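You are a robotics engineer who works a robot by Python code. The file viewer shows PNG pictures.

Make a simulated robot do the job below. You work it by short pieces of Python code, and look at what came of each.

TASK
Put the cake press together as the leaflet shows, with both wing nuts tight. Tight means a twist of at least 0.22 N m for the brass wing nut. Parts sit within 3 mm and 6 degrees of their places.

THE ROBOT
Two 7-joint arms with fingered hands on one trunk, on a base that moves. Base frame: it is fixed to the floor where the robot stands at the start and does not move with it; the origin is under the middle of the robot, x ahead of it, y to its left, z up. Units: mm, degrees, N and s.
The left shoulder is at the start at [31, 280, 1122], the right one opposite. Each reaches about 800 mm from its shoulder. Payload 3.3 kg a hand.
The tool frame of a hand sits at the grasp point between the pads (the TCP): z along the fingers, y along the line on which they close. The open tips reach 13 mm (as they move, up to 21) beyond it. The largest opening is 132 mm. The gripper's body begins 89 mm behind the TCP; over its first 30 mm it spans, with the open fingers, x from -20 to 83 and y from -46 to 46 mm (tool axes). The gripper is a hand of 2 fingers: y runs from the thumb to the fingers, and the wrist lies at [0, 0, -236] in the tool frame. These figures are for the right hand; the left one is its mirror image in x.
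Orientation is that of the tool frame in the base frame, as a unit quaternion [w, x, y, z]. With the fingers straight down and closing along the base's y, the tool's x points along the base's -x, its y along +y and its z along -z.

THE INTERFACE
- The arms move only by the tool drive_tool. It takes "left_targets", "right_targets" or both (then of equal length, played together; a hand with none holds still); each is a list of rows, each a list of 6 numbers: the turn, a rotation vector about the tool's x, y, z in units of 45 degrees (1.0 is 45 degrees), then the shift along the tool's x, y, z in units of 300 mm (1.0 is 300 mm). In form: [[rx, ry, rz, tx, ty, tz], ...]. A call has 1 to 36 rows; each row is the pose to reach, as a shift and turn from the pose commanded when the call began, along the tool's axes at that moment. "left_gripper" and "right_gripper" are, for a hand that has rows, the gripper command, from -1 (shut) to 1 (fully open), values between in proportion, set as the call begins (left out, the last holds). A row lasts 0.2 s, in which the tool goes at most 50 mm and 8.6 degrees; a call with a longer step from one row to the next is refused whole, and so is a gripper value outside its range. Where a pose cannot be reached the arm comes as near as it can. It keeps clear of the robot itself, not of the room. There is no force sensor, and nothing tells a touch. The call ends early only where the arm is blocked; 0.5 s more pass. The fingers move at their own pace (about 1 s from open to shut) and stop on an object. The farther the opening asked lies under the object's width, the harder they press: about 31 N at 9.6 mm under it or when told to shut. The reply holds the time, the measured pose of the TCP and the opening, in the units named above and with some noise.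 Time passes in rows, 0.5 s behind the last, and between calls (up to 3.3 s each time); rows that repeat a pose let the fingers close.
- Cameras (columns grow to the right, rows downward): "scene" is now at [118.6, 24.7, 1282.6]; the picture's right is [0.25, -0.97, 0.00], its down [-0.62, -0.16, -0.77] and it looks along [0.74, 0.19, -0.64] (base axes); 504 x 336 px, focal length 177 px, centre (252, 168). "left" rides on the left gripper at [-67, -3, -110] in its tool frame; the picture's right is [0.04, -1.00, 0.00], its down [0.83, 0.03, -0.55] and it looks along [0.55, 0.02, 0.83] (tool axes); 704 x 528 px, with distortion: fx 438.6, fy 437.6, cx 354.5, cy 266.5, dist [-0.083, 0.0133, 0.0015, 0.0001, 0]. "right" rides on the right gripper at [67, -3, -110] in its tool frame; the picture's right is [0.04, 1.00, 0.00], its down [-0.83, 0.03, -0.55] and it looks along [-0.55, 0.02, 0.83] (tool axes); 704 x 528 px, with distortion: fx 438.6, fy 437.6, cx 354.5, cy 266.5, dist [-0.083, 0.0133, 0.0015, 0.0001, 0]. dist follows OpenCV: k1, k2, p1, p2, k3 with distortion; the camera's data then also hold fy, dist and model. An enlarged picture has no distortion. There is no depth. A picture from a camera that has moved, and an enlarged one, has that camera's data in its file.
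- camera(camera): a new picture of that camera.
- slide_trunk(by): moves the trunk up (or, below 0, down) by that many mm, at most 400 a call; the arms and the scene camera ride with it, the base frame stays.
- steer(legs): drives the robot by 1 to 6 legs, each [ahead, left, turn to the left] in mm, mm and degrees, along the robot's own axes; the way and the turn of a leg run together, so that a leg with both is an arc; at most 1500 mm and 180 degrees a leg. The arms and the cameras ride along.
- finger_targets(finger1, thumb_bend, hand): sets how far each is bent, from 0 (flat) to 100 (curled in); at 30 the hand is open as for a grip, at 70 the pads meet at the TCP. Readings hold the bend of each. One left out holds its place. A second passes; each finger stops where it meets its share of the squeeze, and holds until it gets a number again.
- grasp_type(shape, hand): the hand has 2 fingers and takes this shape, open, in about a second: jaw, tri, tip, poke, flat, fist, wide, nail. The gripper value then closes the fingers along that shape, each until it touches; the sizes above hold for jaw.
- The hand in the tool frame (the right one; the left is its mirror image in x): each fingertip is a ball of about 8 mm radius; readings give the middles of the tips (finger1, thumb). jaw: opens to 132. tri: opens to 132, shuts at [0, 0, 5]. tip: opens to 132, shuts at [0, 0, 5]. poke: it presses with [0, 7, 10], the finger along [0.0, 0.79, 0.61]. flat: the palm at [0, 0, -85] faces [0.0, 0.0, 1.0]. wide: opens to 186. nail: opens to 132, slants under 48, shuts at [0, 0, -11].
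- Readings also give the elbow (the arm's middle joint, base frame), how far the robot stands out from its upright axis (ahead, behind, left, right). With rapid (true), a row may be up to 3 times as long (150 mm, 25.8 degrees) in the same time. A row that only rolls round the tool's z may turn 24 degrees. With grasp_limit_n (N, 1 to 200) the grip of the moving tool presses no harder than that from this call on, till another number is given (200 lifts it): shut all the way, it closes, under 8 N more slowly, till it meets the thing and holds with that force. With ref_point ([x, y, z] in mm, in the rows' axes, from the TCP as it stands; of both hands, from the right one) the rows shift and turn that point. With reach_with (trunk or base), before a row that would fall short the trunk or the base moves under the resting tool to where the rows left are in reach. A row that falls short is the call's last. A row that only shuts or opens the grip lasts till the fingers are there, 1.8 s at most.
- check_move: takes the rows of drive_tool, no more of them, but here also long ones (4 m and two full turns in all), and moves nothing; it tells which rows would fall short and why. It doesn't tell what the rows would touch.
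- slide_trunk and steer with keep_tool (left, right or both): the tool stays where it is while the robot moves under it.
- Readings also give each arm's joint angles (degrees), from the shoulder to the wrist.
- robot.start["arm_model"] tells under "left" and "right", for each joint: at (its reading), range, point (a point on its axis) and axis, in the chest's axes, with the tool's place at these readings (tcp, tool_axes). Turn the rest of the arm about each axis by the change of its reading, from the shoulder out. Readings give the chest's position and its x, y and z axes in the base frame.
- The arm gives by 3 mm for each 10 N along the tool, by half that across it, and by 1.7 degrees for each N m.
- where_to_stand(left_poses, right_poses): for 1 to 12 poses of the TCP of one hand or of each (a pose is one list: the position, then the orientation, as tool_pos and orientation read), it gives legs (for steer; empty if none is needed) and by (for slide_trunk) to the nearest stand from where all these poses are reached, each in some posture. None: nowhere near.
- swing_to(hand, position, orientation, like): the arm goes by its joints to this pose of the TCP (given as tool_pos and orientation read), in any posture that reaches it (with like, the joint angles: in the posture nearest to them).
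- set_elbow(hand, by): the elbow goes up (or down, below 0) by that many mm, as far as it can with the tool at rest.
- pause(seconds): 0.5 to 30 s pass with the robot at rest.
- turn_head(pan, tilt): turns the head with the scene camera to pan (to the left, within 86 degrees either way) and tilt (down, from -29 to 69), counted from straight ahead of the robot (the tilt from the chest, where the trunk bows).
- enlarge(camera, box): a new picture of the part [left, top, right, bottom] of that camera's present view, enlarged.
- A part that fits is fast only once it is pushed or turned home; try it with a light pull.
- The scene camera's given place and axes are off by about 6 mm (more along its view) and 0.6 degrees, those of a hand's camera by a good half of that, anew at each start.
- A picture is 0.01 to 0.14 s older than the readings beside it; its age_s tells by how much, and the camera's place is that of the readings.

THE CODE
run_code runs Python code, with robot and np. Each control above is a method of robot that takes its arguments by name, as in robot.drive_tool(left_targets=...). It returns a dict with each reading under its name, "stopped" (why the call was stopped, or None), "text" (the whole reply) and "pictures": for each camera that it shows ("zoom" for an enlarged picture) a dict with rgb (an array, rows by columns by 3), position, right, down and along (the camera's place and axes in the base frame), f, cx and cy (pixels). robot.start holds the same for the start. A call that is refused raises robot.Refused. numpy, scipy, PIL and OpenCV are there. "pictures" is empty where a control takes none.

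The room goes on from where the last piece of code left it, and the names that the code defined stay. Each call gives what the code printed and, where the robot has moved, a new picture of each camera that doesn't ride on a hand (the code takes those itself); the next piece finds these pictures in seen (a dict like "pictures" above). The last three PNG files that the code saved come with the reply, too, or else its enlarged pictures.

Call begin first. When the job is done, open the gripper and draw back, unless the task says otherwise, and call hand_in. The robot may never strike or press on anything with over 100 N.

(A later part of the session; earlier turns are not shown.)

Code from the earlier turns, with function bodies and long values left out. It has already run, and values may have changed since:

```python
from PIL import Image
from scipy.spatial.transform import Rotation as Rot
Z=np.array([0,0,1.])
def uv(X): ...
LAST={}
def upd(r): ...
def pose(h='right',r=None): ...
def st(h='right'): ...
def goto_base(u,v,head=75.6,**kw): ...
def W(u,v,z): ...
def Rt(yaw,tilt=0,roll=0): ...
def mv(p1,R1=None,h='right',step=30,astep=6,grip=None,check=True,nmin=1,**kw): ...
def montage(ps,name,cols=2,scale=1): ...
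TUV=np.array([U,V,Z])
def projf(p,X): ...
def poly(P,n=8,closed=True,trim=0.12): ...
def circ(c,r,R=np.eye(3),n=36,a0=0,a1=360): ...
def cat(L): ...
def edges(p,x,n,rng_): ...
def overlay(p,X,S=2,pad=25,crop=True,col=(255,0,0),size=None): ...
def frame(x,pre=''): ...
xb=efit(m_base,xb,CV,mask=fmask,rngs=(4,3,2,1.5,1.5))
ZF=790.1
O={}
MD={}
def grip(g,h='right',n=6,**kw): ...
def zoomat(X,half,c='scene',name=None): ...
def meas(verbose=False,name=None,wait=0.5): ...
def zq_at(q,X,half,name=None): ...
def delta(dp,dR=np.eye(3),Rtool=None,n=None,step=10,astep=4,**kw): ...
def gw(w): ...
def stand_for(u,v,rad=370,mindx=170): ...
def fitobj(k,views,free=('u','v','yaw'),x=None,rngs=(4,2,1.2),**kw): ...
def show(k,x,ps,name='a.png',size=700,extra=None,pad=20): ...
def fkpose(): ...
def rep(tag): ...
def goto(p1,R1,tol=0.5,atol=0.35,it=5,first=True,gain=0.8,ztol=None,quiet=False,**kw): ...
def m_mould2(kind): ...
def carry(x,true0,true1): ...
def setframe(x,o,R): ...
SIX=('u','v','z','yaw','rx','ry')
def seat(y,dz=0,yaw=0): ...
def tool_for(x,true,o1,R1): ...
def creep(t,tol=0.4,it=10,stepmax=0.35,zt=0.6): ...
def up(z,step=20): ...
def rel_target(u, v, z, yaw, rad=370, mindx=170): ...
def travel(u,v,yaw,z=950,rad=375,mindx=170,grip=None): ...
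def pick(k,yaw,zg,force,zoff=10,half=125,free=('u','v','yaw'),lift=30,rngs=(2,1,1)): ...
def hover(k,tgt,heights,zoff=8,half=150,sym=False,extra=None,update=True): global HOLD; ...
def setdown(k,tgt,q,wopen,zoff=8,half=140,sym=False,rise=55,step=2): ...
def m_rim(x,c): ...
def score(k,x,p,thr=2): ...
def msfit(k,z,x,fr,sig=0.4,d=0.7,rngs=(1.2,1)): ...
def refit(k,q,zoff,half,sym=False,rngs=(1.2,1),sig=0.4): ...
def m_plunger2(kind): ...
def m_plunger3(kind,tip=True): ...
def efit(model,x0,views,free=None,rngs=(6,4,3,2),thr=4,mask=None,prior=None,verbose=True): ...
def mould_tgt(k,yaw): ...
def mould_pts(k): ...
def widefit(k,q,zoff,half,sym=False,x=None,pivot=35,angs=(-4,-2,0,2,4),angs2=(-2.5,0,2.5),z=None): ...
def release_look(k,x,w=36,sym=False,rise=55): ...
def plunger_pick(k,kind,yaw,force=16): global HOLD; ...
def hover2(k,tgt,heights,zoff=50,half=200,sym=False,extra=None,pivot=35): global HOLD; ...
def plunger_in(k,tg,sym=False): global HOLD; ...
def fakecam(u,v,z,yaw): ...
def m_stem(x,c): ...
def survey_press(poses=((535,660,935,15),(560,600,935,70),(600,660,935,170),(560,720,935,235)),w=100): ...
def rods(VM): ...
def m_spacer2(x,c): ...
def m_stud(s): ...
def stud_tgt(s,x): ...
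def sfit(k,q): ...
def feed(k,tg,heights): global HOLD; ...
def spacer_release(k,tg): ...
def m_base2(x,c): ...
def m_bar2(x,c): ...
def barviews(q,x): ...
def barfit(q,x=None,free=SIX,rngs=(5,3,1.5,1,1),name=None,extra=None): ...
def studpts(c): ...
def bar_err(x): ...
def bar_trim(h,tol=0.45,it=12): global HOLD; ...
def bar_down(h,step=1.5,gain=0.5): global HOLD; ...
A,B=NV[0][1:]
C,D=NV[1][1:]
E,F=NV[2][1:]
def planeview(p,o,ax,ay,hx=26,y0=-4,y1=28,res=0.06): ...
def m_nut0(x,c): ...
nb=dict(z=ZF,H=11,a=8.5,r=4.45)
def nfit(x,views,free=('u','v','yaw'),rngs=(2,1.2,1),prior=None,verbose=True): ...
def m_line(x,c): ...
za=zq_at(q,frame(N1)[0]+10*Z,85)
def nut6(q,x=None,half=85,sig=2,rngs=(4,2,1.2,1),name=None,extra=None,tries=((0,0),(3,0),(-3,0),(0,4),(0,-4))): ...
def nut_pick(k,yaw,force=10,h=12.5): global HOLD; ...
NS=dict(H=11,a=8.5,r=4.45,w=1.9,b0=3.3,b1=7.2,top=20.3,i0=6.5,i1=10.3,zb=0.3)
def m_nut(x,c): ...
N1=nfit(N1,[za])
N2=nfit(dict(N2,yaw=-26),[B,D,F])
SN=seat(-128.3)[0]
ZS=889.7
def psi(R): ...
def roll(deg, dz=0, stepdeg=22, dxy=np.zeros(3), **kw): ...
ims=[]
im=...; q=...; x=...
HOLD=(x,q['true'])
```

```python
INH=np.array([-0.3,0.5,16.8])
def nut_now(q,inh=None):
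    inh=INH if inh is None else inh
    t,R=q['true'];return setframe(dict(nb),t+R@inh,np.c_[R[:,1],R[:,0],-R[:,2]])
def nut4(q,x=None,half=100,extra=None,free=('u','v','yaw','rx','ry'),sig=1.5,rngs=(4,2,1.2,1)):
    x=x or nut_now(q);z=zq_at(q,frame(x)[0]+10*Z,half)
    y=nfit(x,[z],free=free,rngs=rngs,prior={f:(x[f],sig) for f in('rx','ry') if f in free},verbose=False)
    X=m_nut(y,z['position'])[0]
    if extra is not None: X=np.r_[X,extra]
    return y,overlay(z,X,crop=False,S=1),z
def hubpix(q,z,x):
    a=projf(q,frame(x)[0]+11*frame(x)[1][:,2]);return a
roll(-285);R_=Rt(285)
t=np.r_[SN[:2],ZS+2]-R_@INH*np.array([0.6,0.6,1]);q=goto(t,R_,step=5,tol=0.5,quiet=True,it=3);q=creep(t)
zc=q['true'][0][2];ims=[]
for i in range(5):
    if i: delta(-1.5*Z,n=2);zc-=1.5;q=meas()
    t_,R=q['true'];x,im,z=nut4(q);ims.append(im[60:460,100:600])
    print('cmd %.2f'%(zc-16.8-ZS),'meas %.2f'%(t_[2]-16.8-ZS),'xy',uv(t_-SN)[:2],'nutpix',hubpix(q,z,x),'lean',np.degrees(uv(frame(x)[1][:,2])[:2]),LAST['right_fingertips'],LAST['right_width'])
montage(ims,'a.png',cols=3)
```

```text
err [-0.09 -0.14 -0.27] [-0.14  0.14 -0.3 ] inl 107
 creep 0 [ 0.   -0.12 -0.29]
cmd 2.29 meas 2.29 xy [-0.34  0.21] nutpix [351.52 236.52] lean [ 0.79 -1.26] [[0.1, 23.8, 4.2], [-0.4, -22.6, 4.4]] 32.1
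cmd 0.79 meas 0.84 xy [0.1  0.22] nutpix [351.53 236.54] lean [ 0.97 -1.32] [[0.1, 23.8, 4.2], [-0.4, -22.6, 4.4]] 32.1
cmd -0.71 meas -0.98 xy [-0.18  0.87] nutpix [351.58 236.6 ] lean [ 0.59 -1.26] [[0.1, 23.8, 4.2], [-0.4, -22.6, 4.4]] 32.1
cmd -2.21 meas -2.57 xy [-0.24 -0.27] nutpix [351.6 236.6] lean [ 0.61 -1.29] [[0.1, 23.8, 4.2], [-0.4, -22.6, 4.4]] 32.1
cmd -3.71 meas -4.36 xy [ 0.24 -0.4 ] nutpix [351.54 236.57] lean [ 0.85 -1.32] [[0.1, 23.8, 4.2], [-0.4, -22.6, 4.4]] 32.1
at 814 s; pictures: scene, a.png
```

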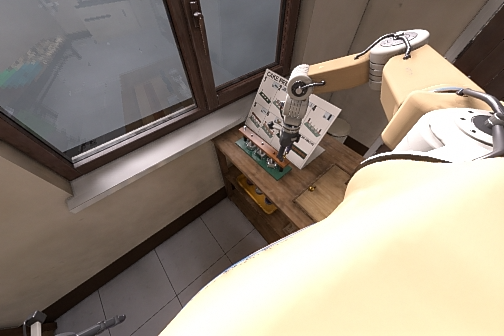

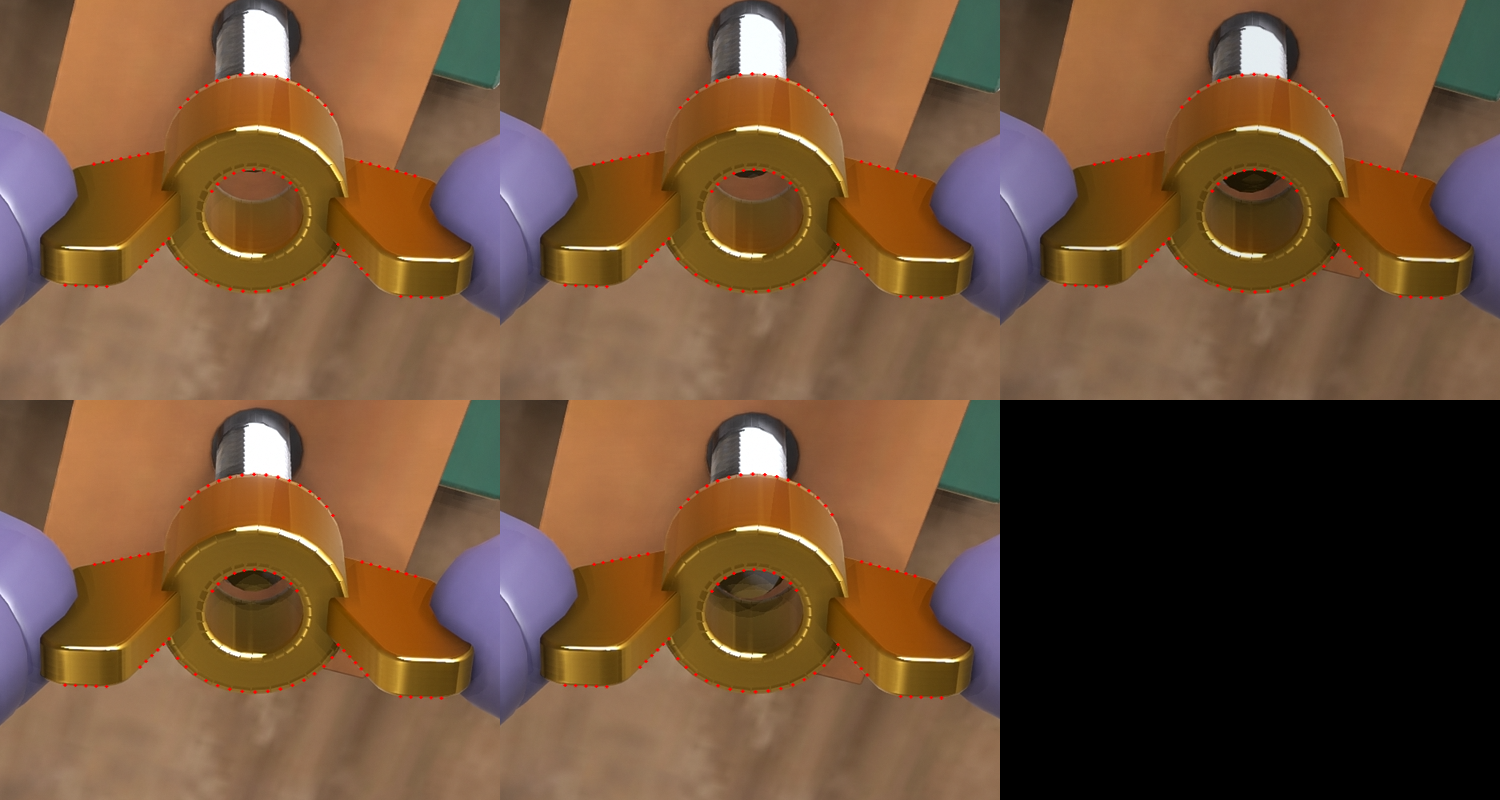

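```python
ims=[];p0=hubpix(q,z,x)
for i in range(6):
    delta(-1.0*Z,n=2);zc-=1.0;q=meas()
    t_,R=q['true'];x,im,z=nut4(q);ims.append(im[60:460,100:600]);pp_=hubpix(q,z,x)
    print('cmd %.2f'%(zc-16.8-ZS),'meas %.2f'%(t_[2]-16.8-ZS),'xy',uv(t_-SN)[:2],'nutpix',pp_,'lean',np.degrees(uv(frame(x)[1][:,2])[:2]),LAST['right_fingertips'],LAST['right_width'])
    if t_[2]-zc>0.9 or np.linalg.norm(pp_-p0)>2: break
montage(ims,'a.png',cols=3)
```

```text
cmd -4.71 meas -4.87 xy [ 0.13 -0.01] nutpix [351.57 236.59] lean [ 0.72 -1.29] [[0.1, 23.8, 4.2], [-0.4, -22.6, 4.4]] 32.1
cmd -5.71 meas -6.49 xy [-0.22 -0.13] nutpix [349.34 236.96] lean [-0.02 -1.81] [[0.0, 22.1, 4.3], [-0.1, -24.3, 4.3]] 32.6
at 816 s; pictures: scene, a.png
```

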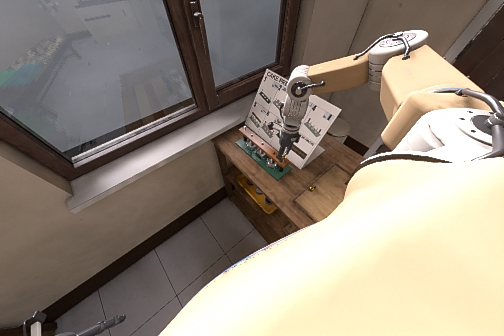

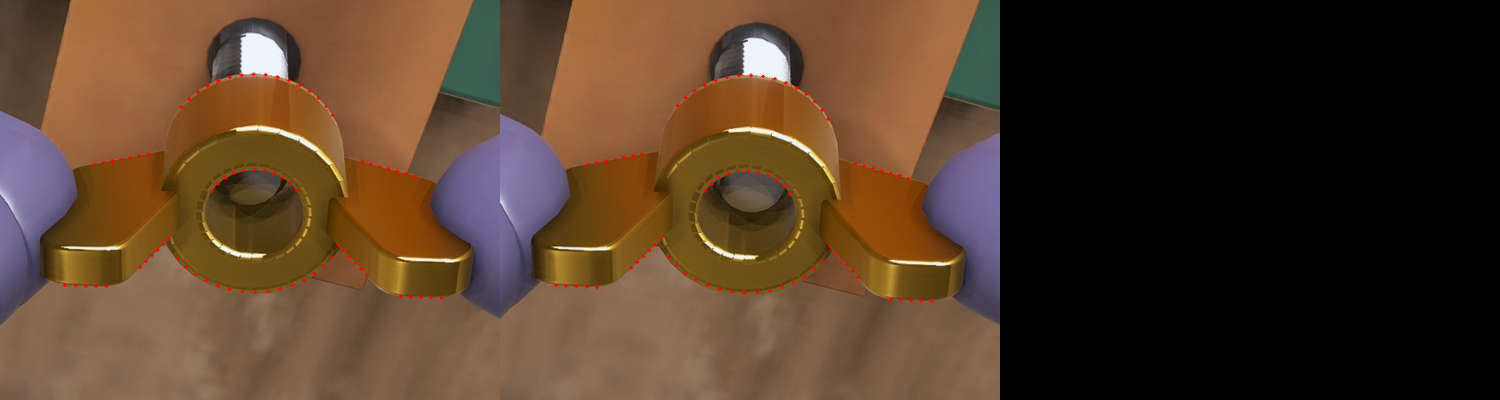

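```python
ims=[];p0=pp_
for i in range(3):
    delta(-1.0*Z,n=2);zc-=1.0;q=meas()
    t_,R=q['true'];x,im,z=nut4(q);ims.append(im[60:460,100:600]);pp_=hubpix(q,z,x)
    print('cmd %.2f'%(zc-16.8-ZS),'meas %.2f'%(t_[2]-16.8-ZS),'xy',uv(t_-SN)[:2],'nutpix',pp_,'lean',np.degrees(uv(frame(x)[1][:,2])[:2]),LAST['right_fingertips'],LAST['right_width'])
    if t_[2]-zc>0.7 or np.linalg.norm(pp_-p0)>2.5: break
montage(ims,'a.png',cols=3)
```

```text
cmd -6.71 meas -7.13 xy [-0.35  0.18] nutpix [349.38 236.97] lean [-0.07 -1.77] [[0.0, 22.1, 4.3], [-0.1, -24.3, 4.3]] 32.6
cmd -7.71 meas -8.90 xy [0.18 0.07] nutpix [349.39 237.  ] lean [-0.13 -1.76] [[0.0, 22.1, 4.3], [-0.1, -24.3, 4.3]] 33.0
cmd -8.71 meas -9.84 xy [-0.63 -0.03] nutpix [349.99 237.  ] lean [-0.49 -1.75] [[0.0, 22.1, 4.3], [-0.1, -24.3, 4.3]] 32.7
at 820 s; pictures: scene, a.png
```

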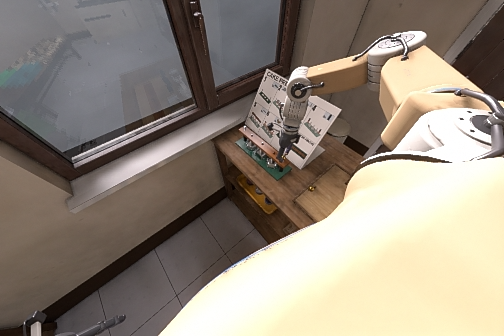

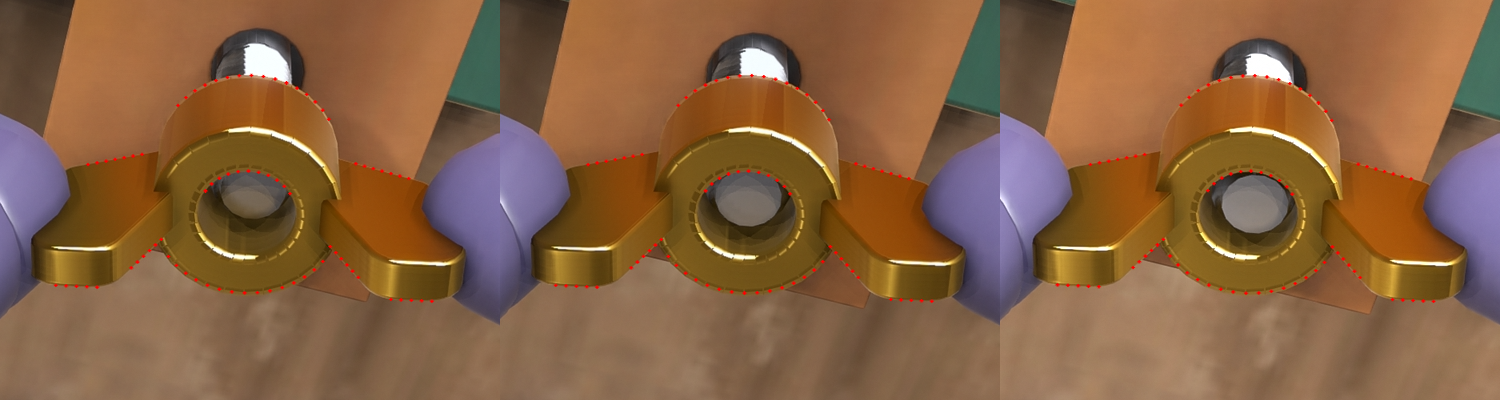

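```python
ims=[];p0=pp_;lag=t_[2]-zc
for i in range(11):
    e=SN-t_;delta(np.r_[e[:2]*0.4,-1.2],n=2);zc-=1.2;q=meas()
    t_,R=q['true'];x,im,z=nut4(q);ims.append(im[60:460,100:600]);pp_=hubpix(q,z,x)
    print('cmd %.2f'%(zc-16.8-ZS),'meas %.2f'%(t_[2]-16.8-ZS),'xy',uv(t_-SN)[:2],'nutpix',pp_,'lean',np.degrees(uv(frame(x)[1][:,2])[:2]),LAST['right_fingertips'],LAST['right_width'])
    if t_[2]-zc>0.3 or pp_[1]-p0[1]>2.2: break
montage(ims[-3:],'a.png',cols=3)
```

```text
cmd -9.91 meas -10.27 xy [0.44 0.42] nutpix [349.78 237.13] lean [-0.42 -1.12] [[0.0, 22.1, 4.3], [-0.1, -24.3, 4.3]] 32.7
cmd -11.11 meas -10.87 xy [-0.51 -0.  ] nutpix [350.   237.04] lean [-0.48 -1.76] [[0.0, 22.1, 4.3], [-0.1, -24.3, 4.3]] 32.7
cmd -12.31 meas -12.05 xy [-0.34  0.08] nutpix [350.03 237.04] lean [-0.29 -1.79] [[0.0, 22.1, 4.3], [-0.1, -24.3, 4.3]] 32.7
cmd -13.51 meas -13.40 xy [0.46 0.13] nutpix [350.01 237.04] lean [-0.15 -1.81] [[0.0, 22.1, 4.3], [-0.1, -24.3, 4.3]] 32.7
cmd -14.71 meas -14.20 xy [ 0.1  -0.78] nutpix [349.98 236.88] lean [-0.2  -2.15] [[0.0, 22.1, 4.3], [-0.1, -24.3, 4.3]] 32.7
at 825 s; pictures: scene, a.png
```

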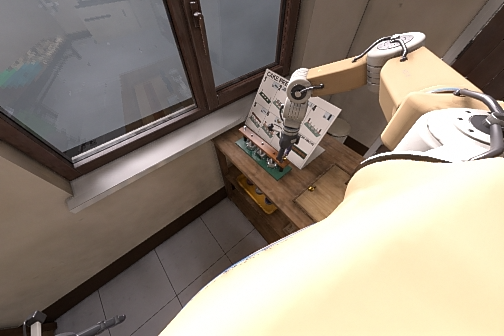

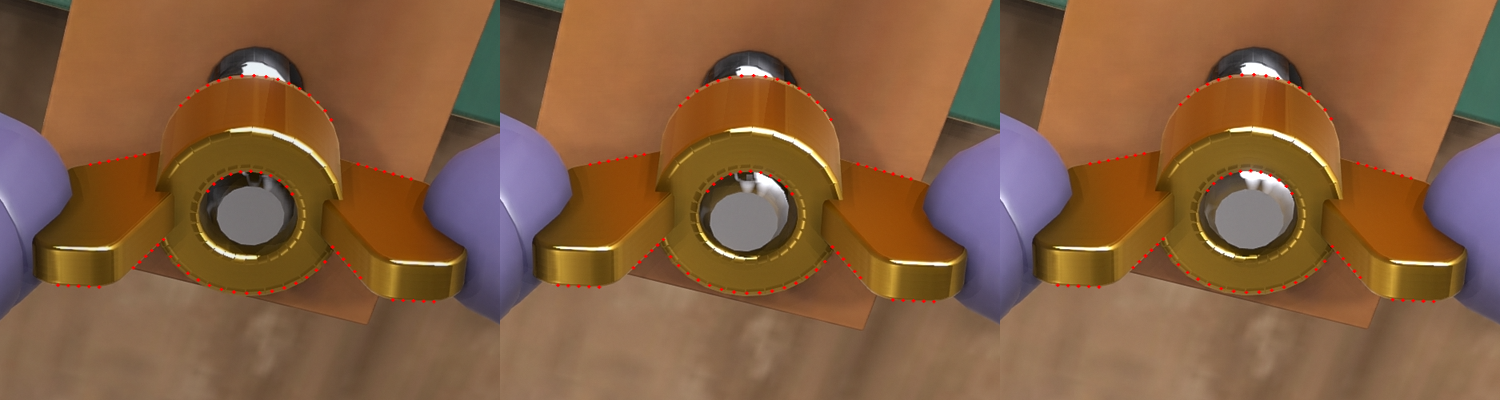

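```python
ims=[];p0=pp_
for i in range(9):
    e=SN-t_;delta(np.r_[e[:2]*0.4,-1.2],n=2);zc-=1.2;q=meas()
    t_,R=q['true'];x,im,z=nut4(q);ims.append(im[60:460,100:600]);pp_=hubpix(q,z,x)
    print('cmd %.2f'%(zc-16.8-ZS),'meas %.2f'%(t_[2]-16.8-ZS),'xy',uv(t_-SN)[:2],'nutpix',pp_,'lean',np.degrees(uv(frame(x)[1][:,2])[:2]),LAST['right_fingertips'],LAST['right_width'])
    if t_[2]-zc>1.1 or pp_[1]-p0[1]>2.2: break
montage(ims[-3:],'a.png',cols=3);zoomat(SN+85*Z,42,name='b.png');
```

```text
cmd -15.91 meas -16.03 xy [-0.11 -0.31] nutpix [351.14 236.85] lean [ 0.   -1.43] [[-0.6, 23.8, 5.7], [-0.2, -23.3, 2.9]] 32.1
cmd -17.11 meas -16.64 xy [-0.37 -0.06] nutpix [351.07 236.85] lean [ 0.28 -1.52] [[-0.6, 23.8, 5.7], [-0.2, -23.3, 2.9]] 32.1
cmd -18.31 meas -18.78 xy [-0.57 -0.65] nutpix [351.13 236.64] lean [ 1.09 -3.6 ] [[-0.6, 23.8, 5.7], [-0.2, -23.3, 2.9]] 31.9
cmd -19.51 meas -19.25 xy [-0.1   0.32] nutpix [351.11 237.03] lean [ 0.71 -1.06] [[-0.6, 23.8, 5.7], [-0.2, -23.3, 2.9]] 31.9
cmd -20.71 meas -20.42 xy [-0.45  0.09] nutpix [351.19 238.1 ] lean [ 0.61 -1.65] [[-0.6, 23.8, 5.7], [-0.2, -23.3, 2.9]] 31.9
cmd -21.91 meas -20.98 xy [-0.28 -0.07] nutpix [350.84 238.37] lean [ 0.59 -1.95] [[-0.6, 23.8, 5.7], [-0.2, -23.3, 2.9]] 31.7
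cmd -23.11 meas -22.25 xy [-0.42  0.18] nutpix [348.38 236.74] lean [-0.76  0.96] [[0.0, 22.7, 3.8], [-0.2, -23.3, 2.9]] 31.7
cmd -24.31 meas -22.38 xy [-0.41  0.06] nutpix [348.23 236.15] lean [-3.29  3.64] [[0.0, 22.7, 3.8], [-0.2, -23.3, 2.9]] 31.7
at 834 s; pictures: scene, a.png, b.png
```

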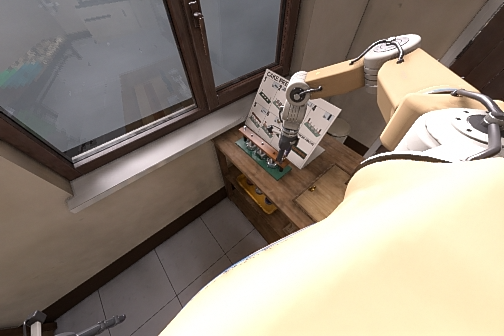

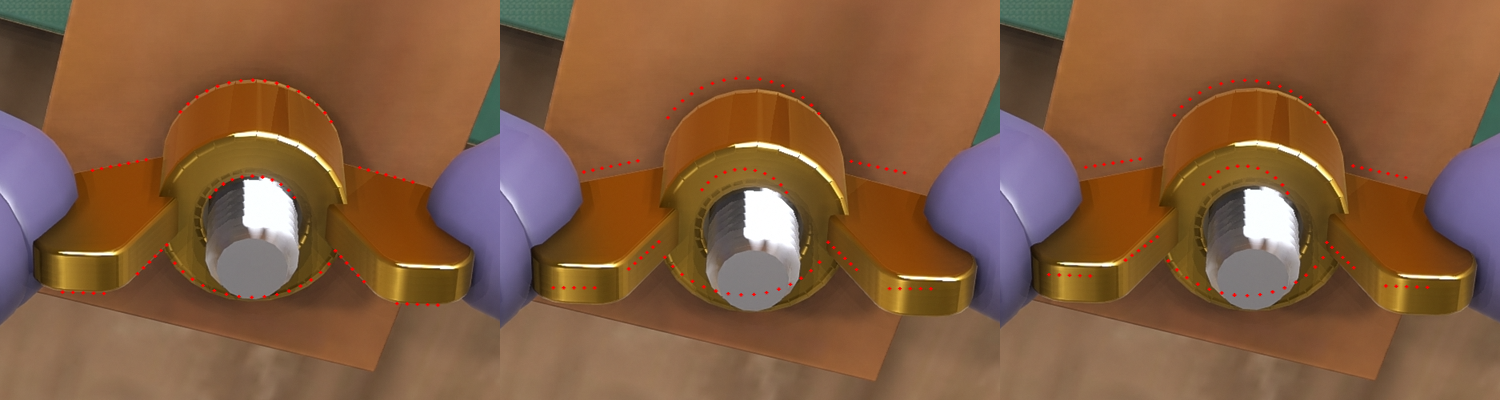

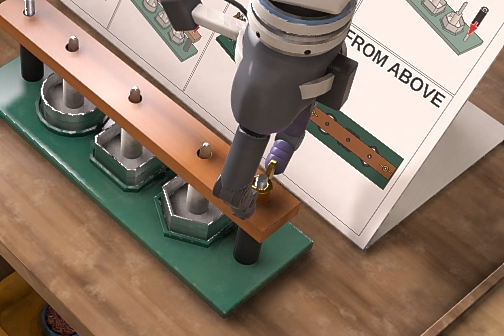

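```python
ZB=865.55
def nut_on(q,S,zg,yawg,half=100,dzs=(-1.5,0,1.5),dys=(0,),free=('u','v','z','yaw')):
    s=uv(S);x=dict(nb,u=s[0],v=s[1],z=zg,yaw=yawg,nobore=1);z=zq_at(q,frame(x)[0]+10*Z,half);out=[]
    for dz in dzs:
        for dy in dys:
            y=nfit(dict(x,z=zg+dz,yaw=yawg+dy),[z],free=free,rngs=(4,2,1.2,1),prior=dict(u=(s[0],0.08),v=(s[1],0.08)),verbose=False);out.append((score('n1',y,z),y))
    out.sort(key=lambda t:-t[0]);y=out[0][1];y['score']=out[0][0]
    return y,overlay(z,m_nut(y,z['position'])[0],crop=False,S=1)
def report(q,S,zg,rel=90,dys=(0,),dzs=(-1.5,0,1.5)):
    t,R=q['true'];x,im=nut_on(q,S,zg,psi(R)+rel,dys=dys,dzs=dzs)
    print('psi %.2f'%psi(R),'tcp',uv(t-S)[:2],'tcp above bar %.2f'%(t[2]-ZB),'| nut gap %.2f'%(x['z']-ZB),'rel yaw %.1f'%(x['yaw']-psi(R)),'off',uv(frame(x)[0]-S)[:2],'sc %.2f'%x['score'],'w',LAST['right_width'],'j7',LAST['right_joint angles'][6])
    return x,im
delta(1.0*Z,n=2);q=meas();x,im=report(q,SN,870.2);ims=[im]
for i in range(3):
    roll(100,dz=0.3,stepdeg=15);q=meas();x,im=report(q,SN,x['z']-0.3);ims.append(im)
    if abs(x['yaw']-psi(q['true'][1])-90)>5 or x['score']<0.4: break
montage(ims,'a.png')
```

```text
psi -74.99 tcp [-0.38  0.05] tcp above bar 18.59 | nut gap 5.33 rel yaw 89.8 off [0.07 0.07] sc 0.73 w 31.7 j7 -163.5
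psi -174.71 tcp [0.07 0.38] tcp above bar 18.21 | nut gap 5.12 rel yaw 91.1 off [ 0.21 -0.19] sc 0.81 w 31.6 j7 -65.7
psi 85.20 tcp [0.35 0.04] tcp above bar 17.93 | nut gap 4.75 rel yaw 91.2 off [-0.14 -0.42] sc 0.70 w 31.6 j7 31.5
psi -14.91 tcp [-0.1   0.01] tcp above bar 16.96 | nut gap 4.12 rel yaw 91.6 off [-0.37 -0.06] sc 0.73 w 30.7 j7 130.7
at 842 s; pictures: scene, a.png
```

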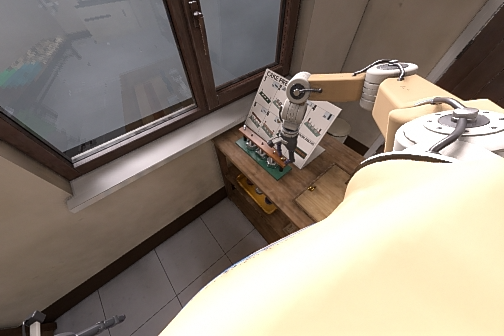

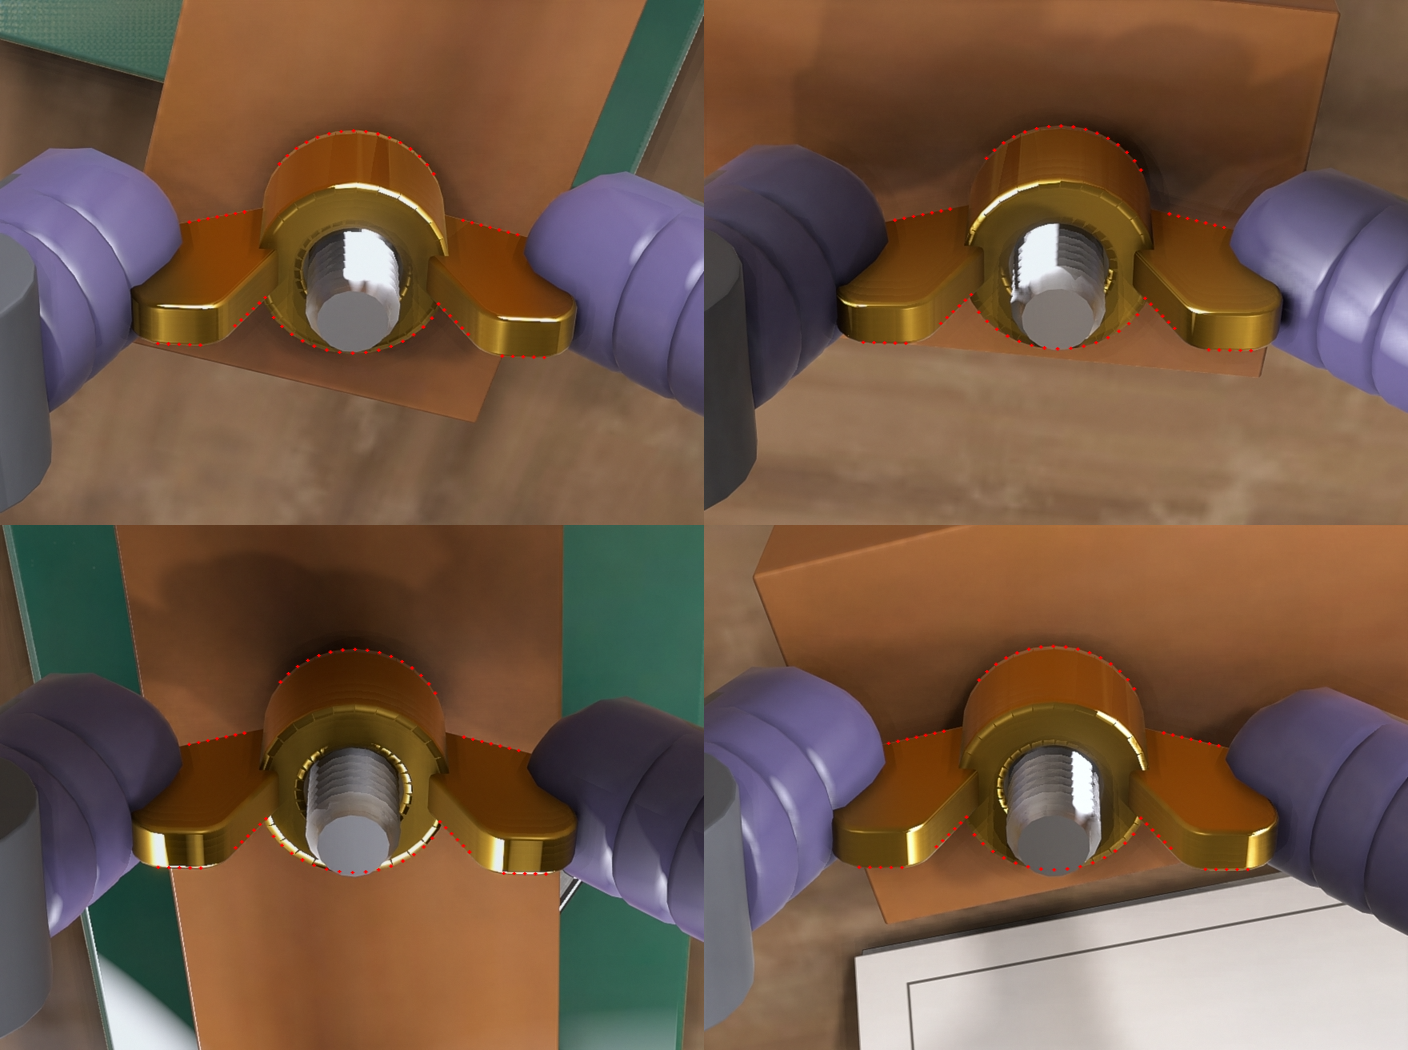

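```python
def wrap180(a): return (a+90)%180-90
def curpsi(R=None):
    R=pose()[1] if R is None else R
    a=psi(R);est=125.-LAST['right_joint angles'][6]
    return a+360*round((est-a)/360)
def regrip(S,zn,wing,rel=0,force=12,pmax=280,h=9.3,wopen=47):
    # open, wind back to the largest psi with wing-psi = rel (mod 180), centre, close
    grip(gw(wopen),n=4)
    ps=wing-rel;ps+=180*np.floor((pmax-ps)/180)
    d=ps-curpsi()
    if abs(d)>1: roll(-d)
    t=np.r_[S[:2],max(zn+h-1.5,ZB+h)+5];q=goto(t,Rt(ps),first=False,tol=0.5,ztol=0.5,atol=0.6,it=4,quiet=True,gain=0.7)
    x,im=report(q,S,zn,rel=rel,dys=(-4,0,4))
    grip(-1,grasp_limit_n=force,n=6)
    return x,im
x,im=regrip(SN,ZB+4.1,x['yaw'],rel=0);ims=[im]
q=meas();x,im=report(q,SN,x['z'],rel=0,dys=(-4,0,4));ims.append(im)
for i in range(2):
    roll(135,dz=0.5,stepdeg=15);q=meas();x,im=report(q,SN,x['z']-0.5,rel=0,dys=(-4,0,4));ims.append(im)
montage(ims,'a.png')
```

```text
err [ 0.16  0.12 -0.25] [-0.16  0.04 -0.23] inl 97
psi -103.11 tcp [-0.16 -0.12] tcp above bar 17.15 | nut gap 4.08 rel yaw 0.1 off [0.02 0.08] sc 0.79 w 47.3 j7 -134.6
psi -103.11 tcp [ 0.26 -0.02] tcp above bar 16.86 | nut gap 4.23 rel yaw 0.1 off [0.08 0.15] sc 0.75 w 14.4 j7 -134.6
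psi 121.77 tcp [-0.86  0.32] tcp above bar 15.98 | nut gap 2.64 rel yaw 3.0 off [-0.32 -0.  ] sc 0.41 w 13.2 j7 -3.4
psi -13.15 tcp [0.54 0.58] tcp above bar 15.29 | nut gap 2.03 rel yaw 3.6 off [-0.01 -0.2 ] sc 0.38 w 12.9 j7 128.0
at 857 s; pictures: scene, a.png
```

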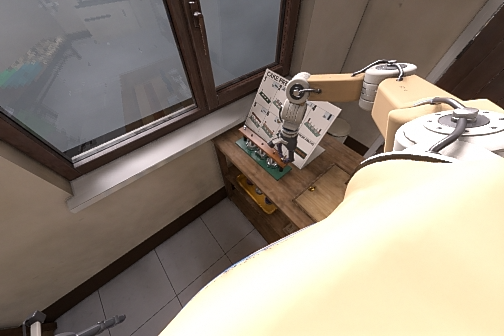

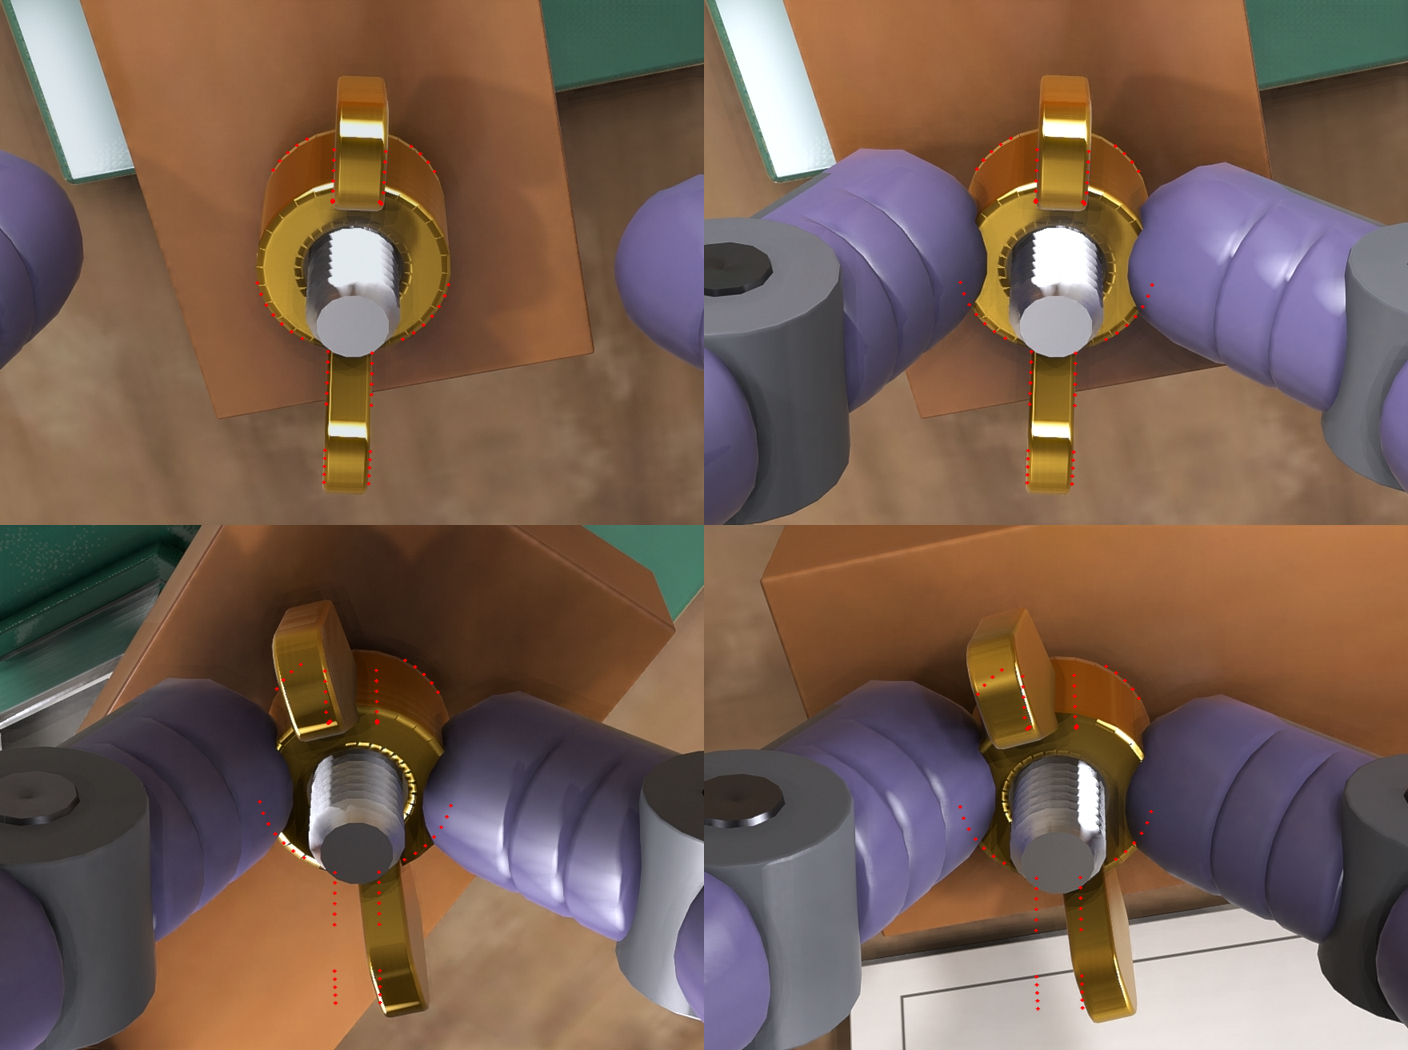

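```python
def nut_on(q,S,zg,yawg,half=100,dzs=(-1,0,1),dys=None,free=('u','v','z','yaw')):
    s=uv(S);x=dict(nb,u=s[0],v=s[1],z=zg,yaw=yawg,nobore=1);z=zq_at(q,frame(x)[0]+10*Z,half);out=[]
    dys=np.arange(-60,61,2.) if dys is None else dys
    zz=dict(z);zz['sc']=z['sc']*2;edges(zz,np.array([[9.,9]]),np.array([[1.,0]]),1);z['g']=zz['g']
    c=sorted([(score('n1',dict(x,z=zg+dz,yaw=yawg+dy),zz),dz,dy) for dz in dzs for dy in dys],reverse=True)[:5]
    for _,dz,dy in c:
        y=nfit(dict(x,z=zg+dz,yaw=yawg+dy),[z],free=free,rngs=(3,1.5,1),prior=dict(u=(s[0],0.08),v=(s[1],0.08)),verbose=False);out.append((score('n1',y,z),y))
    out.sort(key=lambda t:-t[0]);y=out[0][1];y['score']=out[0][0]
    return y,overlay(z,m_nut(y,z['position'])[0],crop=False,S=1)
def report(q,S,zg,rel=0,dys=None,dzs=(-1,0,1)):
    t,R=q['true'];ps=curpsi(R);x,im=nut_on(q,S,zg,ps+rel,dys=dys,dzs=dzs);x['psi']=ps;x['rel']=x['yaw']-ps
    print('psi %.2f'%ps,'tcp',uv(t-S)[:2],'h %.1f'%(t[2]-ZB),'| gap %.2f'%(x['z']-ZB),'wing %.1f'%(x['yaw']%180),'rel %.1f'%x['rel'],'off',uv(frame(x)[0]-S)[:2],'sc %.2f'%x['score'],'w',LAST['right_width'],LAST['right_fingertips'])
    return x,im
q=meas();x,im=report(q,SN,ZB+3,rel=20);ims=[im]
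x0,im=regrip(SN,x['z'],x['yaw'],rel=25,force=15);ims.append(im)
d=curpsi()+20;print('stroke',d)
for i in range(2):
    roll(d/2,dz=d/2/360*1.3,stepdeg=15);q=meas();x,im=report(q,SN,x['z']-0.3,rel=25);ims.append(im)
montage(ims,'a.png')
```

```text
psi -13.11 tcp [0.55 0.61] h 15.3 | gap 2.35 wing 5.2 rel 18.4 off [ 0.58 -0.01] sc 0.57 w 12.9 [[0.3, 12.7, 6.0], [0.0, -14.2, 4.2]]
 err [ 0.28 -0.15  0.46] [ 0.27  0.12 -0.27] inl 101
psi 160.52 tcp [-0.28  0.15] h 14.7 | gap 3.00 wing 5.0 rel 24.5 off [ 0.03 -0.24] sc 0.72 w 47.3 [[0.0, 32.1, 4.9], [0.3, -32.0, 5.0]]
stroke 180.43107658468998
psi 70.15 tcp [-0.01 -0.04] h 14.3 | gap 1.50 wing 96.0 rel 25.9 off [0.   0.68] sc 0.60 w 11.3 [[0.1, 12.5, 6.1], [-0.5, -12.5, 3.2]]
psi -19.89 tcp [ 0.44 -0.2 ] h 13.9 | gap 2.43 wing 6.6 rel 26.4 off [-0.06  0.16] sc 0.58 w 11.3 [[0.1, 12.5, 6.1], [-0.5, -12.5, 3.2]]
at 872 s; pictures: scene, a.png
```

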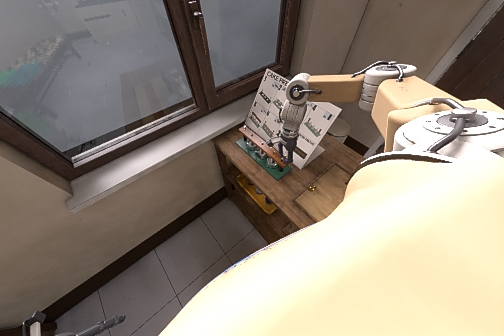

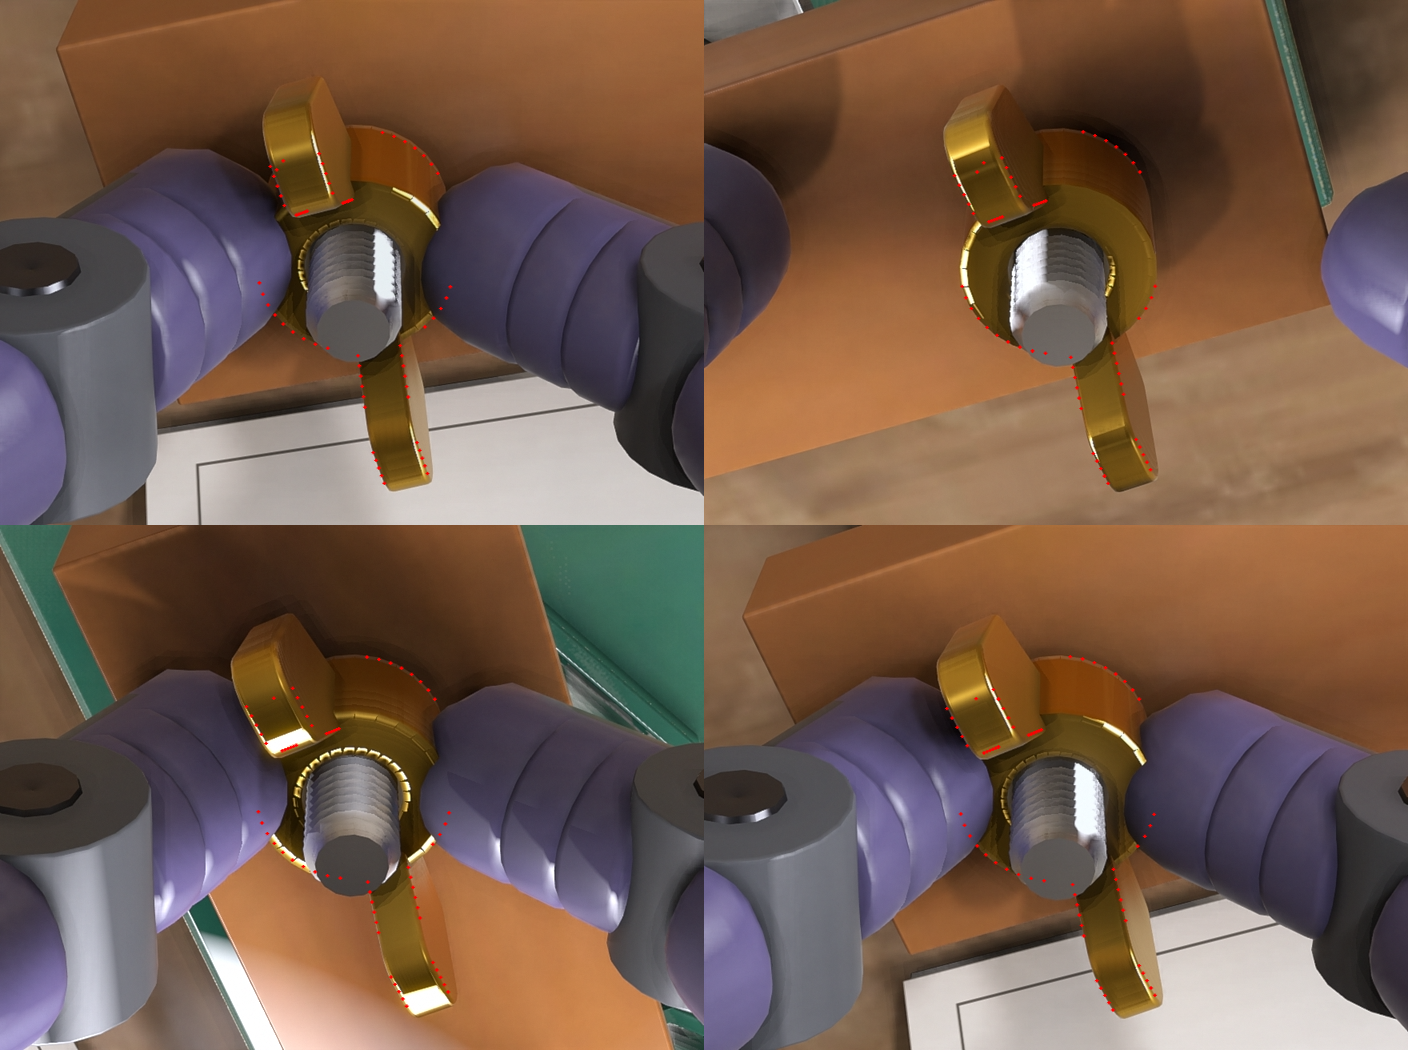

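```python
def stroke(S,x,gap,steps,force=15,rel=25,h=9.3,stop=7,pmax=280):
    x0,im=regrip(S,ZB+gap,x['yaw'],rel=rel,force=force,h=h,pmax=pmax);ims=[im];x=x0
    p0=x0['psi'];cmd=p0;gap=x0['z']-ZB if x0['score']>0.62 else gap
    for d in steps:
        if cmd-d<-35: break
        roll(d,dz=d/360*1.5 if gap>1.5 else 0,stepdeg=min(15,max(3,d/4)));cmd-=d;gap=max(0,gap-d/360*1.5)
        q=meas();x,im=report(q,S,ZB+gap,rel=x['rel'],dzs=(-0.7,0,0.7));ims.append(im);print('      wrist lag %.2f'%(x['psi']-cmd),'j7',LAST['right_joint angles'][6])
        if x['rel']-x0['rel']>stop or x['psi']-cmd>0.9: print('RESISTS');break
    montage([i[40:500,120:600] for i in ims[-6:]],'a.png',cols=3);return x,gap
x,gap=stroke(SN,x,2.3,[90,90])
x,gap=stroke(SN,x,gap,[60,60,60])
```

```text
err [ 0.18  0.19 -0.09] [ 0.09 -0.   -0.22] inl 109
psi 161.78 tcp [-0.18 -0.19] h 15.2 | gap 2.47 wing 6.4 rel 24.6 off [ 0.01 -0.31] sc 0.71 w 47.1 [[0.0, 31.2, 5.1], [-0.1, -32.4, 4.6]]
psi 71.70 tcp [ 0.32 -0.24] h 14.6 | gap 1.97 wing 99.0 rel 27.3 off [-0.15 -0.01] sc 0.42 w 11.2 [[0.0, 13.0, 4.8], [-0.2, -13.2, 4.4]]
      wrist lag -0.08 j7 45.6
psi -18.57 tcp [ 0.34 -0.59] h 14.3 | gap 2.53 wing 8.7 rel 27.3 off [ 0. -0.] sc 0.52 w 11.2 [[0.0, 13.0, 4.8], [-0.2, -13.2, 4.4]]
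      wrist lag -0.36 j7 133.8
 err [ 0.14 -0.02  0.07] [0.03 0.15 0.12] inl 96
psi 163.60 tcp [-0.14  0.02] h 14.5 | gap 1.93 wing 7.9 rel 24.3 off [ 0.04 -0.21] sc 0.73 w 46.0 [[0.3, 30.2, 5.5], [-0.1, -31.6, 5.2]]
psi 103.68 tcp [0.45 0.25] h 13.6 | gap 2.78 wing 130.7 rel 27.0 off [-0.07 -0.91] sc 0.56 w 12.1 [[-0.1, 13.9, 4.4], [-0.3, -12.1, 5.2]]
      wrist lag 0.08 j7 14.5
psi 43.77 tcp [ 0.82 -0.51] h 13.5 | gap -0.51 wing 70.0 rel 26.2 off [0.43 0.48] sc 0.62 w 12.1 [[-0.1, 13.9, 4.4], [-0.3, -12.1, 5.2]]
      wrist lag 0.17 j7 72.6
psi -16.13 tcp [-0.05 -0.94] h 13.5 | gap 0.49 wing 10.3 rel 26.4 off [0.66 0.02] sc 0.54 w 12.0 [[-0.1, 13.9, 4.4], [-0.3, -12.1, 5.2]]
      wrist lag 0.27 j7 130.8
at 899 s; pictures: scene, a.png
```

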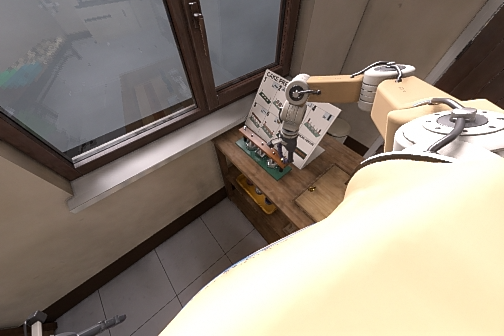

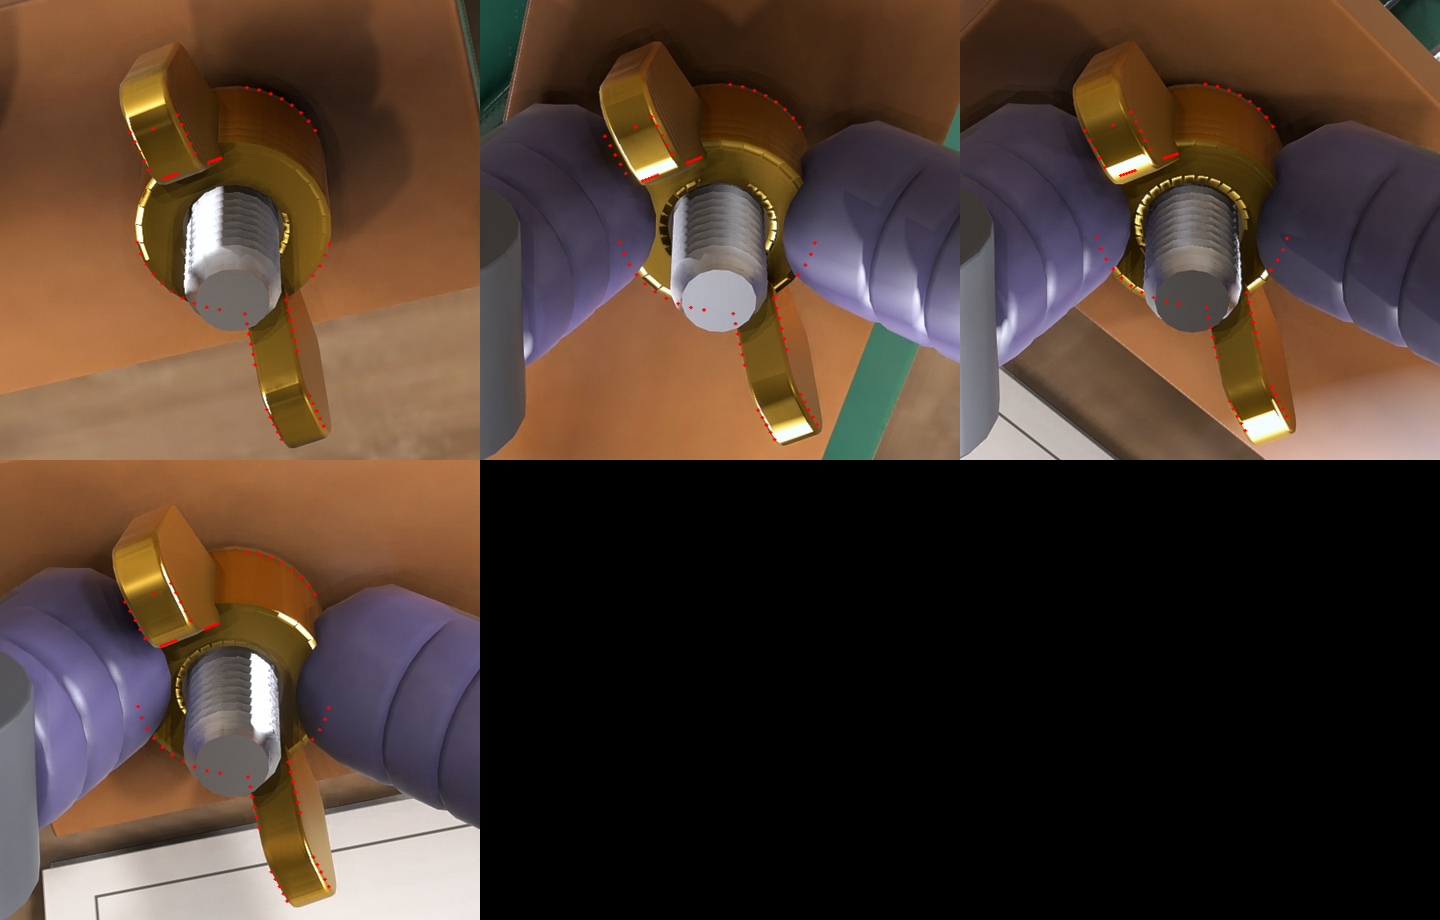

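```python
x,gap=stroke(SN,x,1.3,[45]*4)
def basecheck(q=None):
    q=q or meas()
    y=efit(m_base2,xb,[q],free=['u','v','yaw'],rngs=(5,3,1.5,1),verbose=False);b=efit(MD['bar'],O['bar'],[q],free=['u','v','yaw'],rngs=(5,3,1.5,1),verbose=False)
    print('base',[round(y[k],2) for k in('u','v','yaw')],'bar',[round(b[k],2) for k in('u','v','yaw')]);return y
basecheck();
```

```text
err [0.13 0.43 0.08] [-0.05  0.18  0.16] inl 101
psi 165.12 tcp [-0.13 -0.43] h 14.2 | gap 1.33 wing 10.1 rel 25.0 off [ 0.   -0.29] sc 0.73 w 48.3 [[-0.4, 31.0, 5.3], [0.4, -31.8, 5.4]]
psi 120.41 tcp [-0.45 -0.11] h 13.7 | gap 0.56 wing 146.9 rel 26.5 off [-0.13  0.01] sc 0.68 w 12.3 [[-0.1, 12.7, 5.1], [0.3, -13.5, 3.9]]
      wrist lag 0.29 j7 -2.6
psi 75.49 tcp [-0.26 -0.08] h 13.7 | gap -0.47 wing 101.7 rel 26.2 off [-0.04  0.57] sc 0.64 w 12.3 [[-0.1, 12.7, 5.1], [0.3, -13.5, 3.9]]
      wrist lag 0.37 j7 40.8
psi 30.16 tcp [-0.03  0.21] h 13.5 | gap 1.02 wing 56.9 rel 26.7 off [-0.01  0.37] sc 0.57 w 12.3 [[-0.1, 12.7, 5.1], [0.3, -13.5, 3.9]]
      wrist lag 0.04 j7 85.4
psi -14.69 tcp [0.58 0.09] h 13.4 | gap -0.40 wing 12.3 rel 27.0 off [ 0.99 -0.09] sc 0.63 w 12.3 [[-0.1, 12.7, 5.1], [0.3, -13.5, 3.9]]
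      wrist lag 0.19 j7 128.8
base [573.06, 653.33, 1.07] bar [572.72, 653.9, 0.92]
at 916 s; pictures: scene, a.png
```

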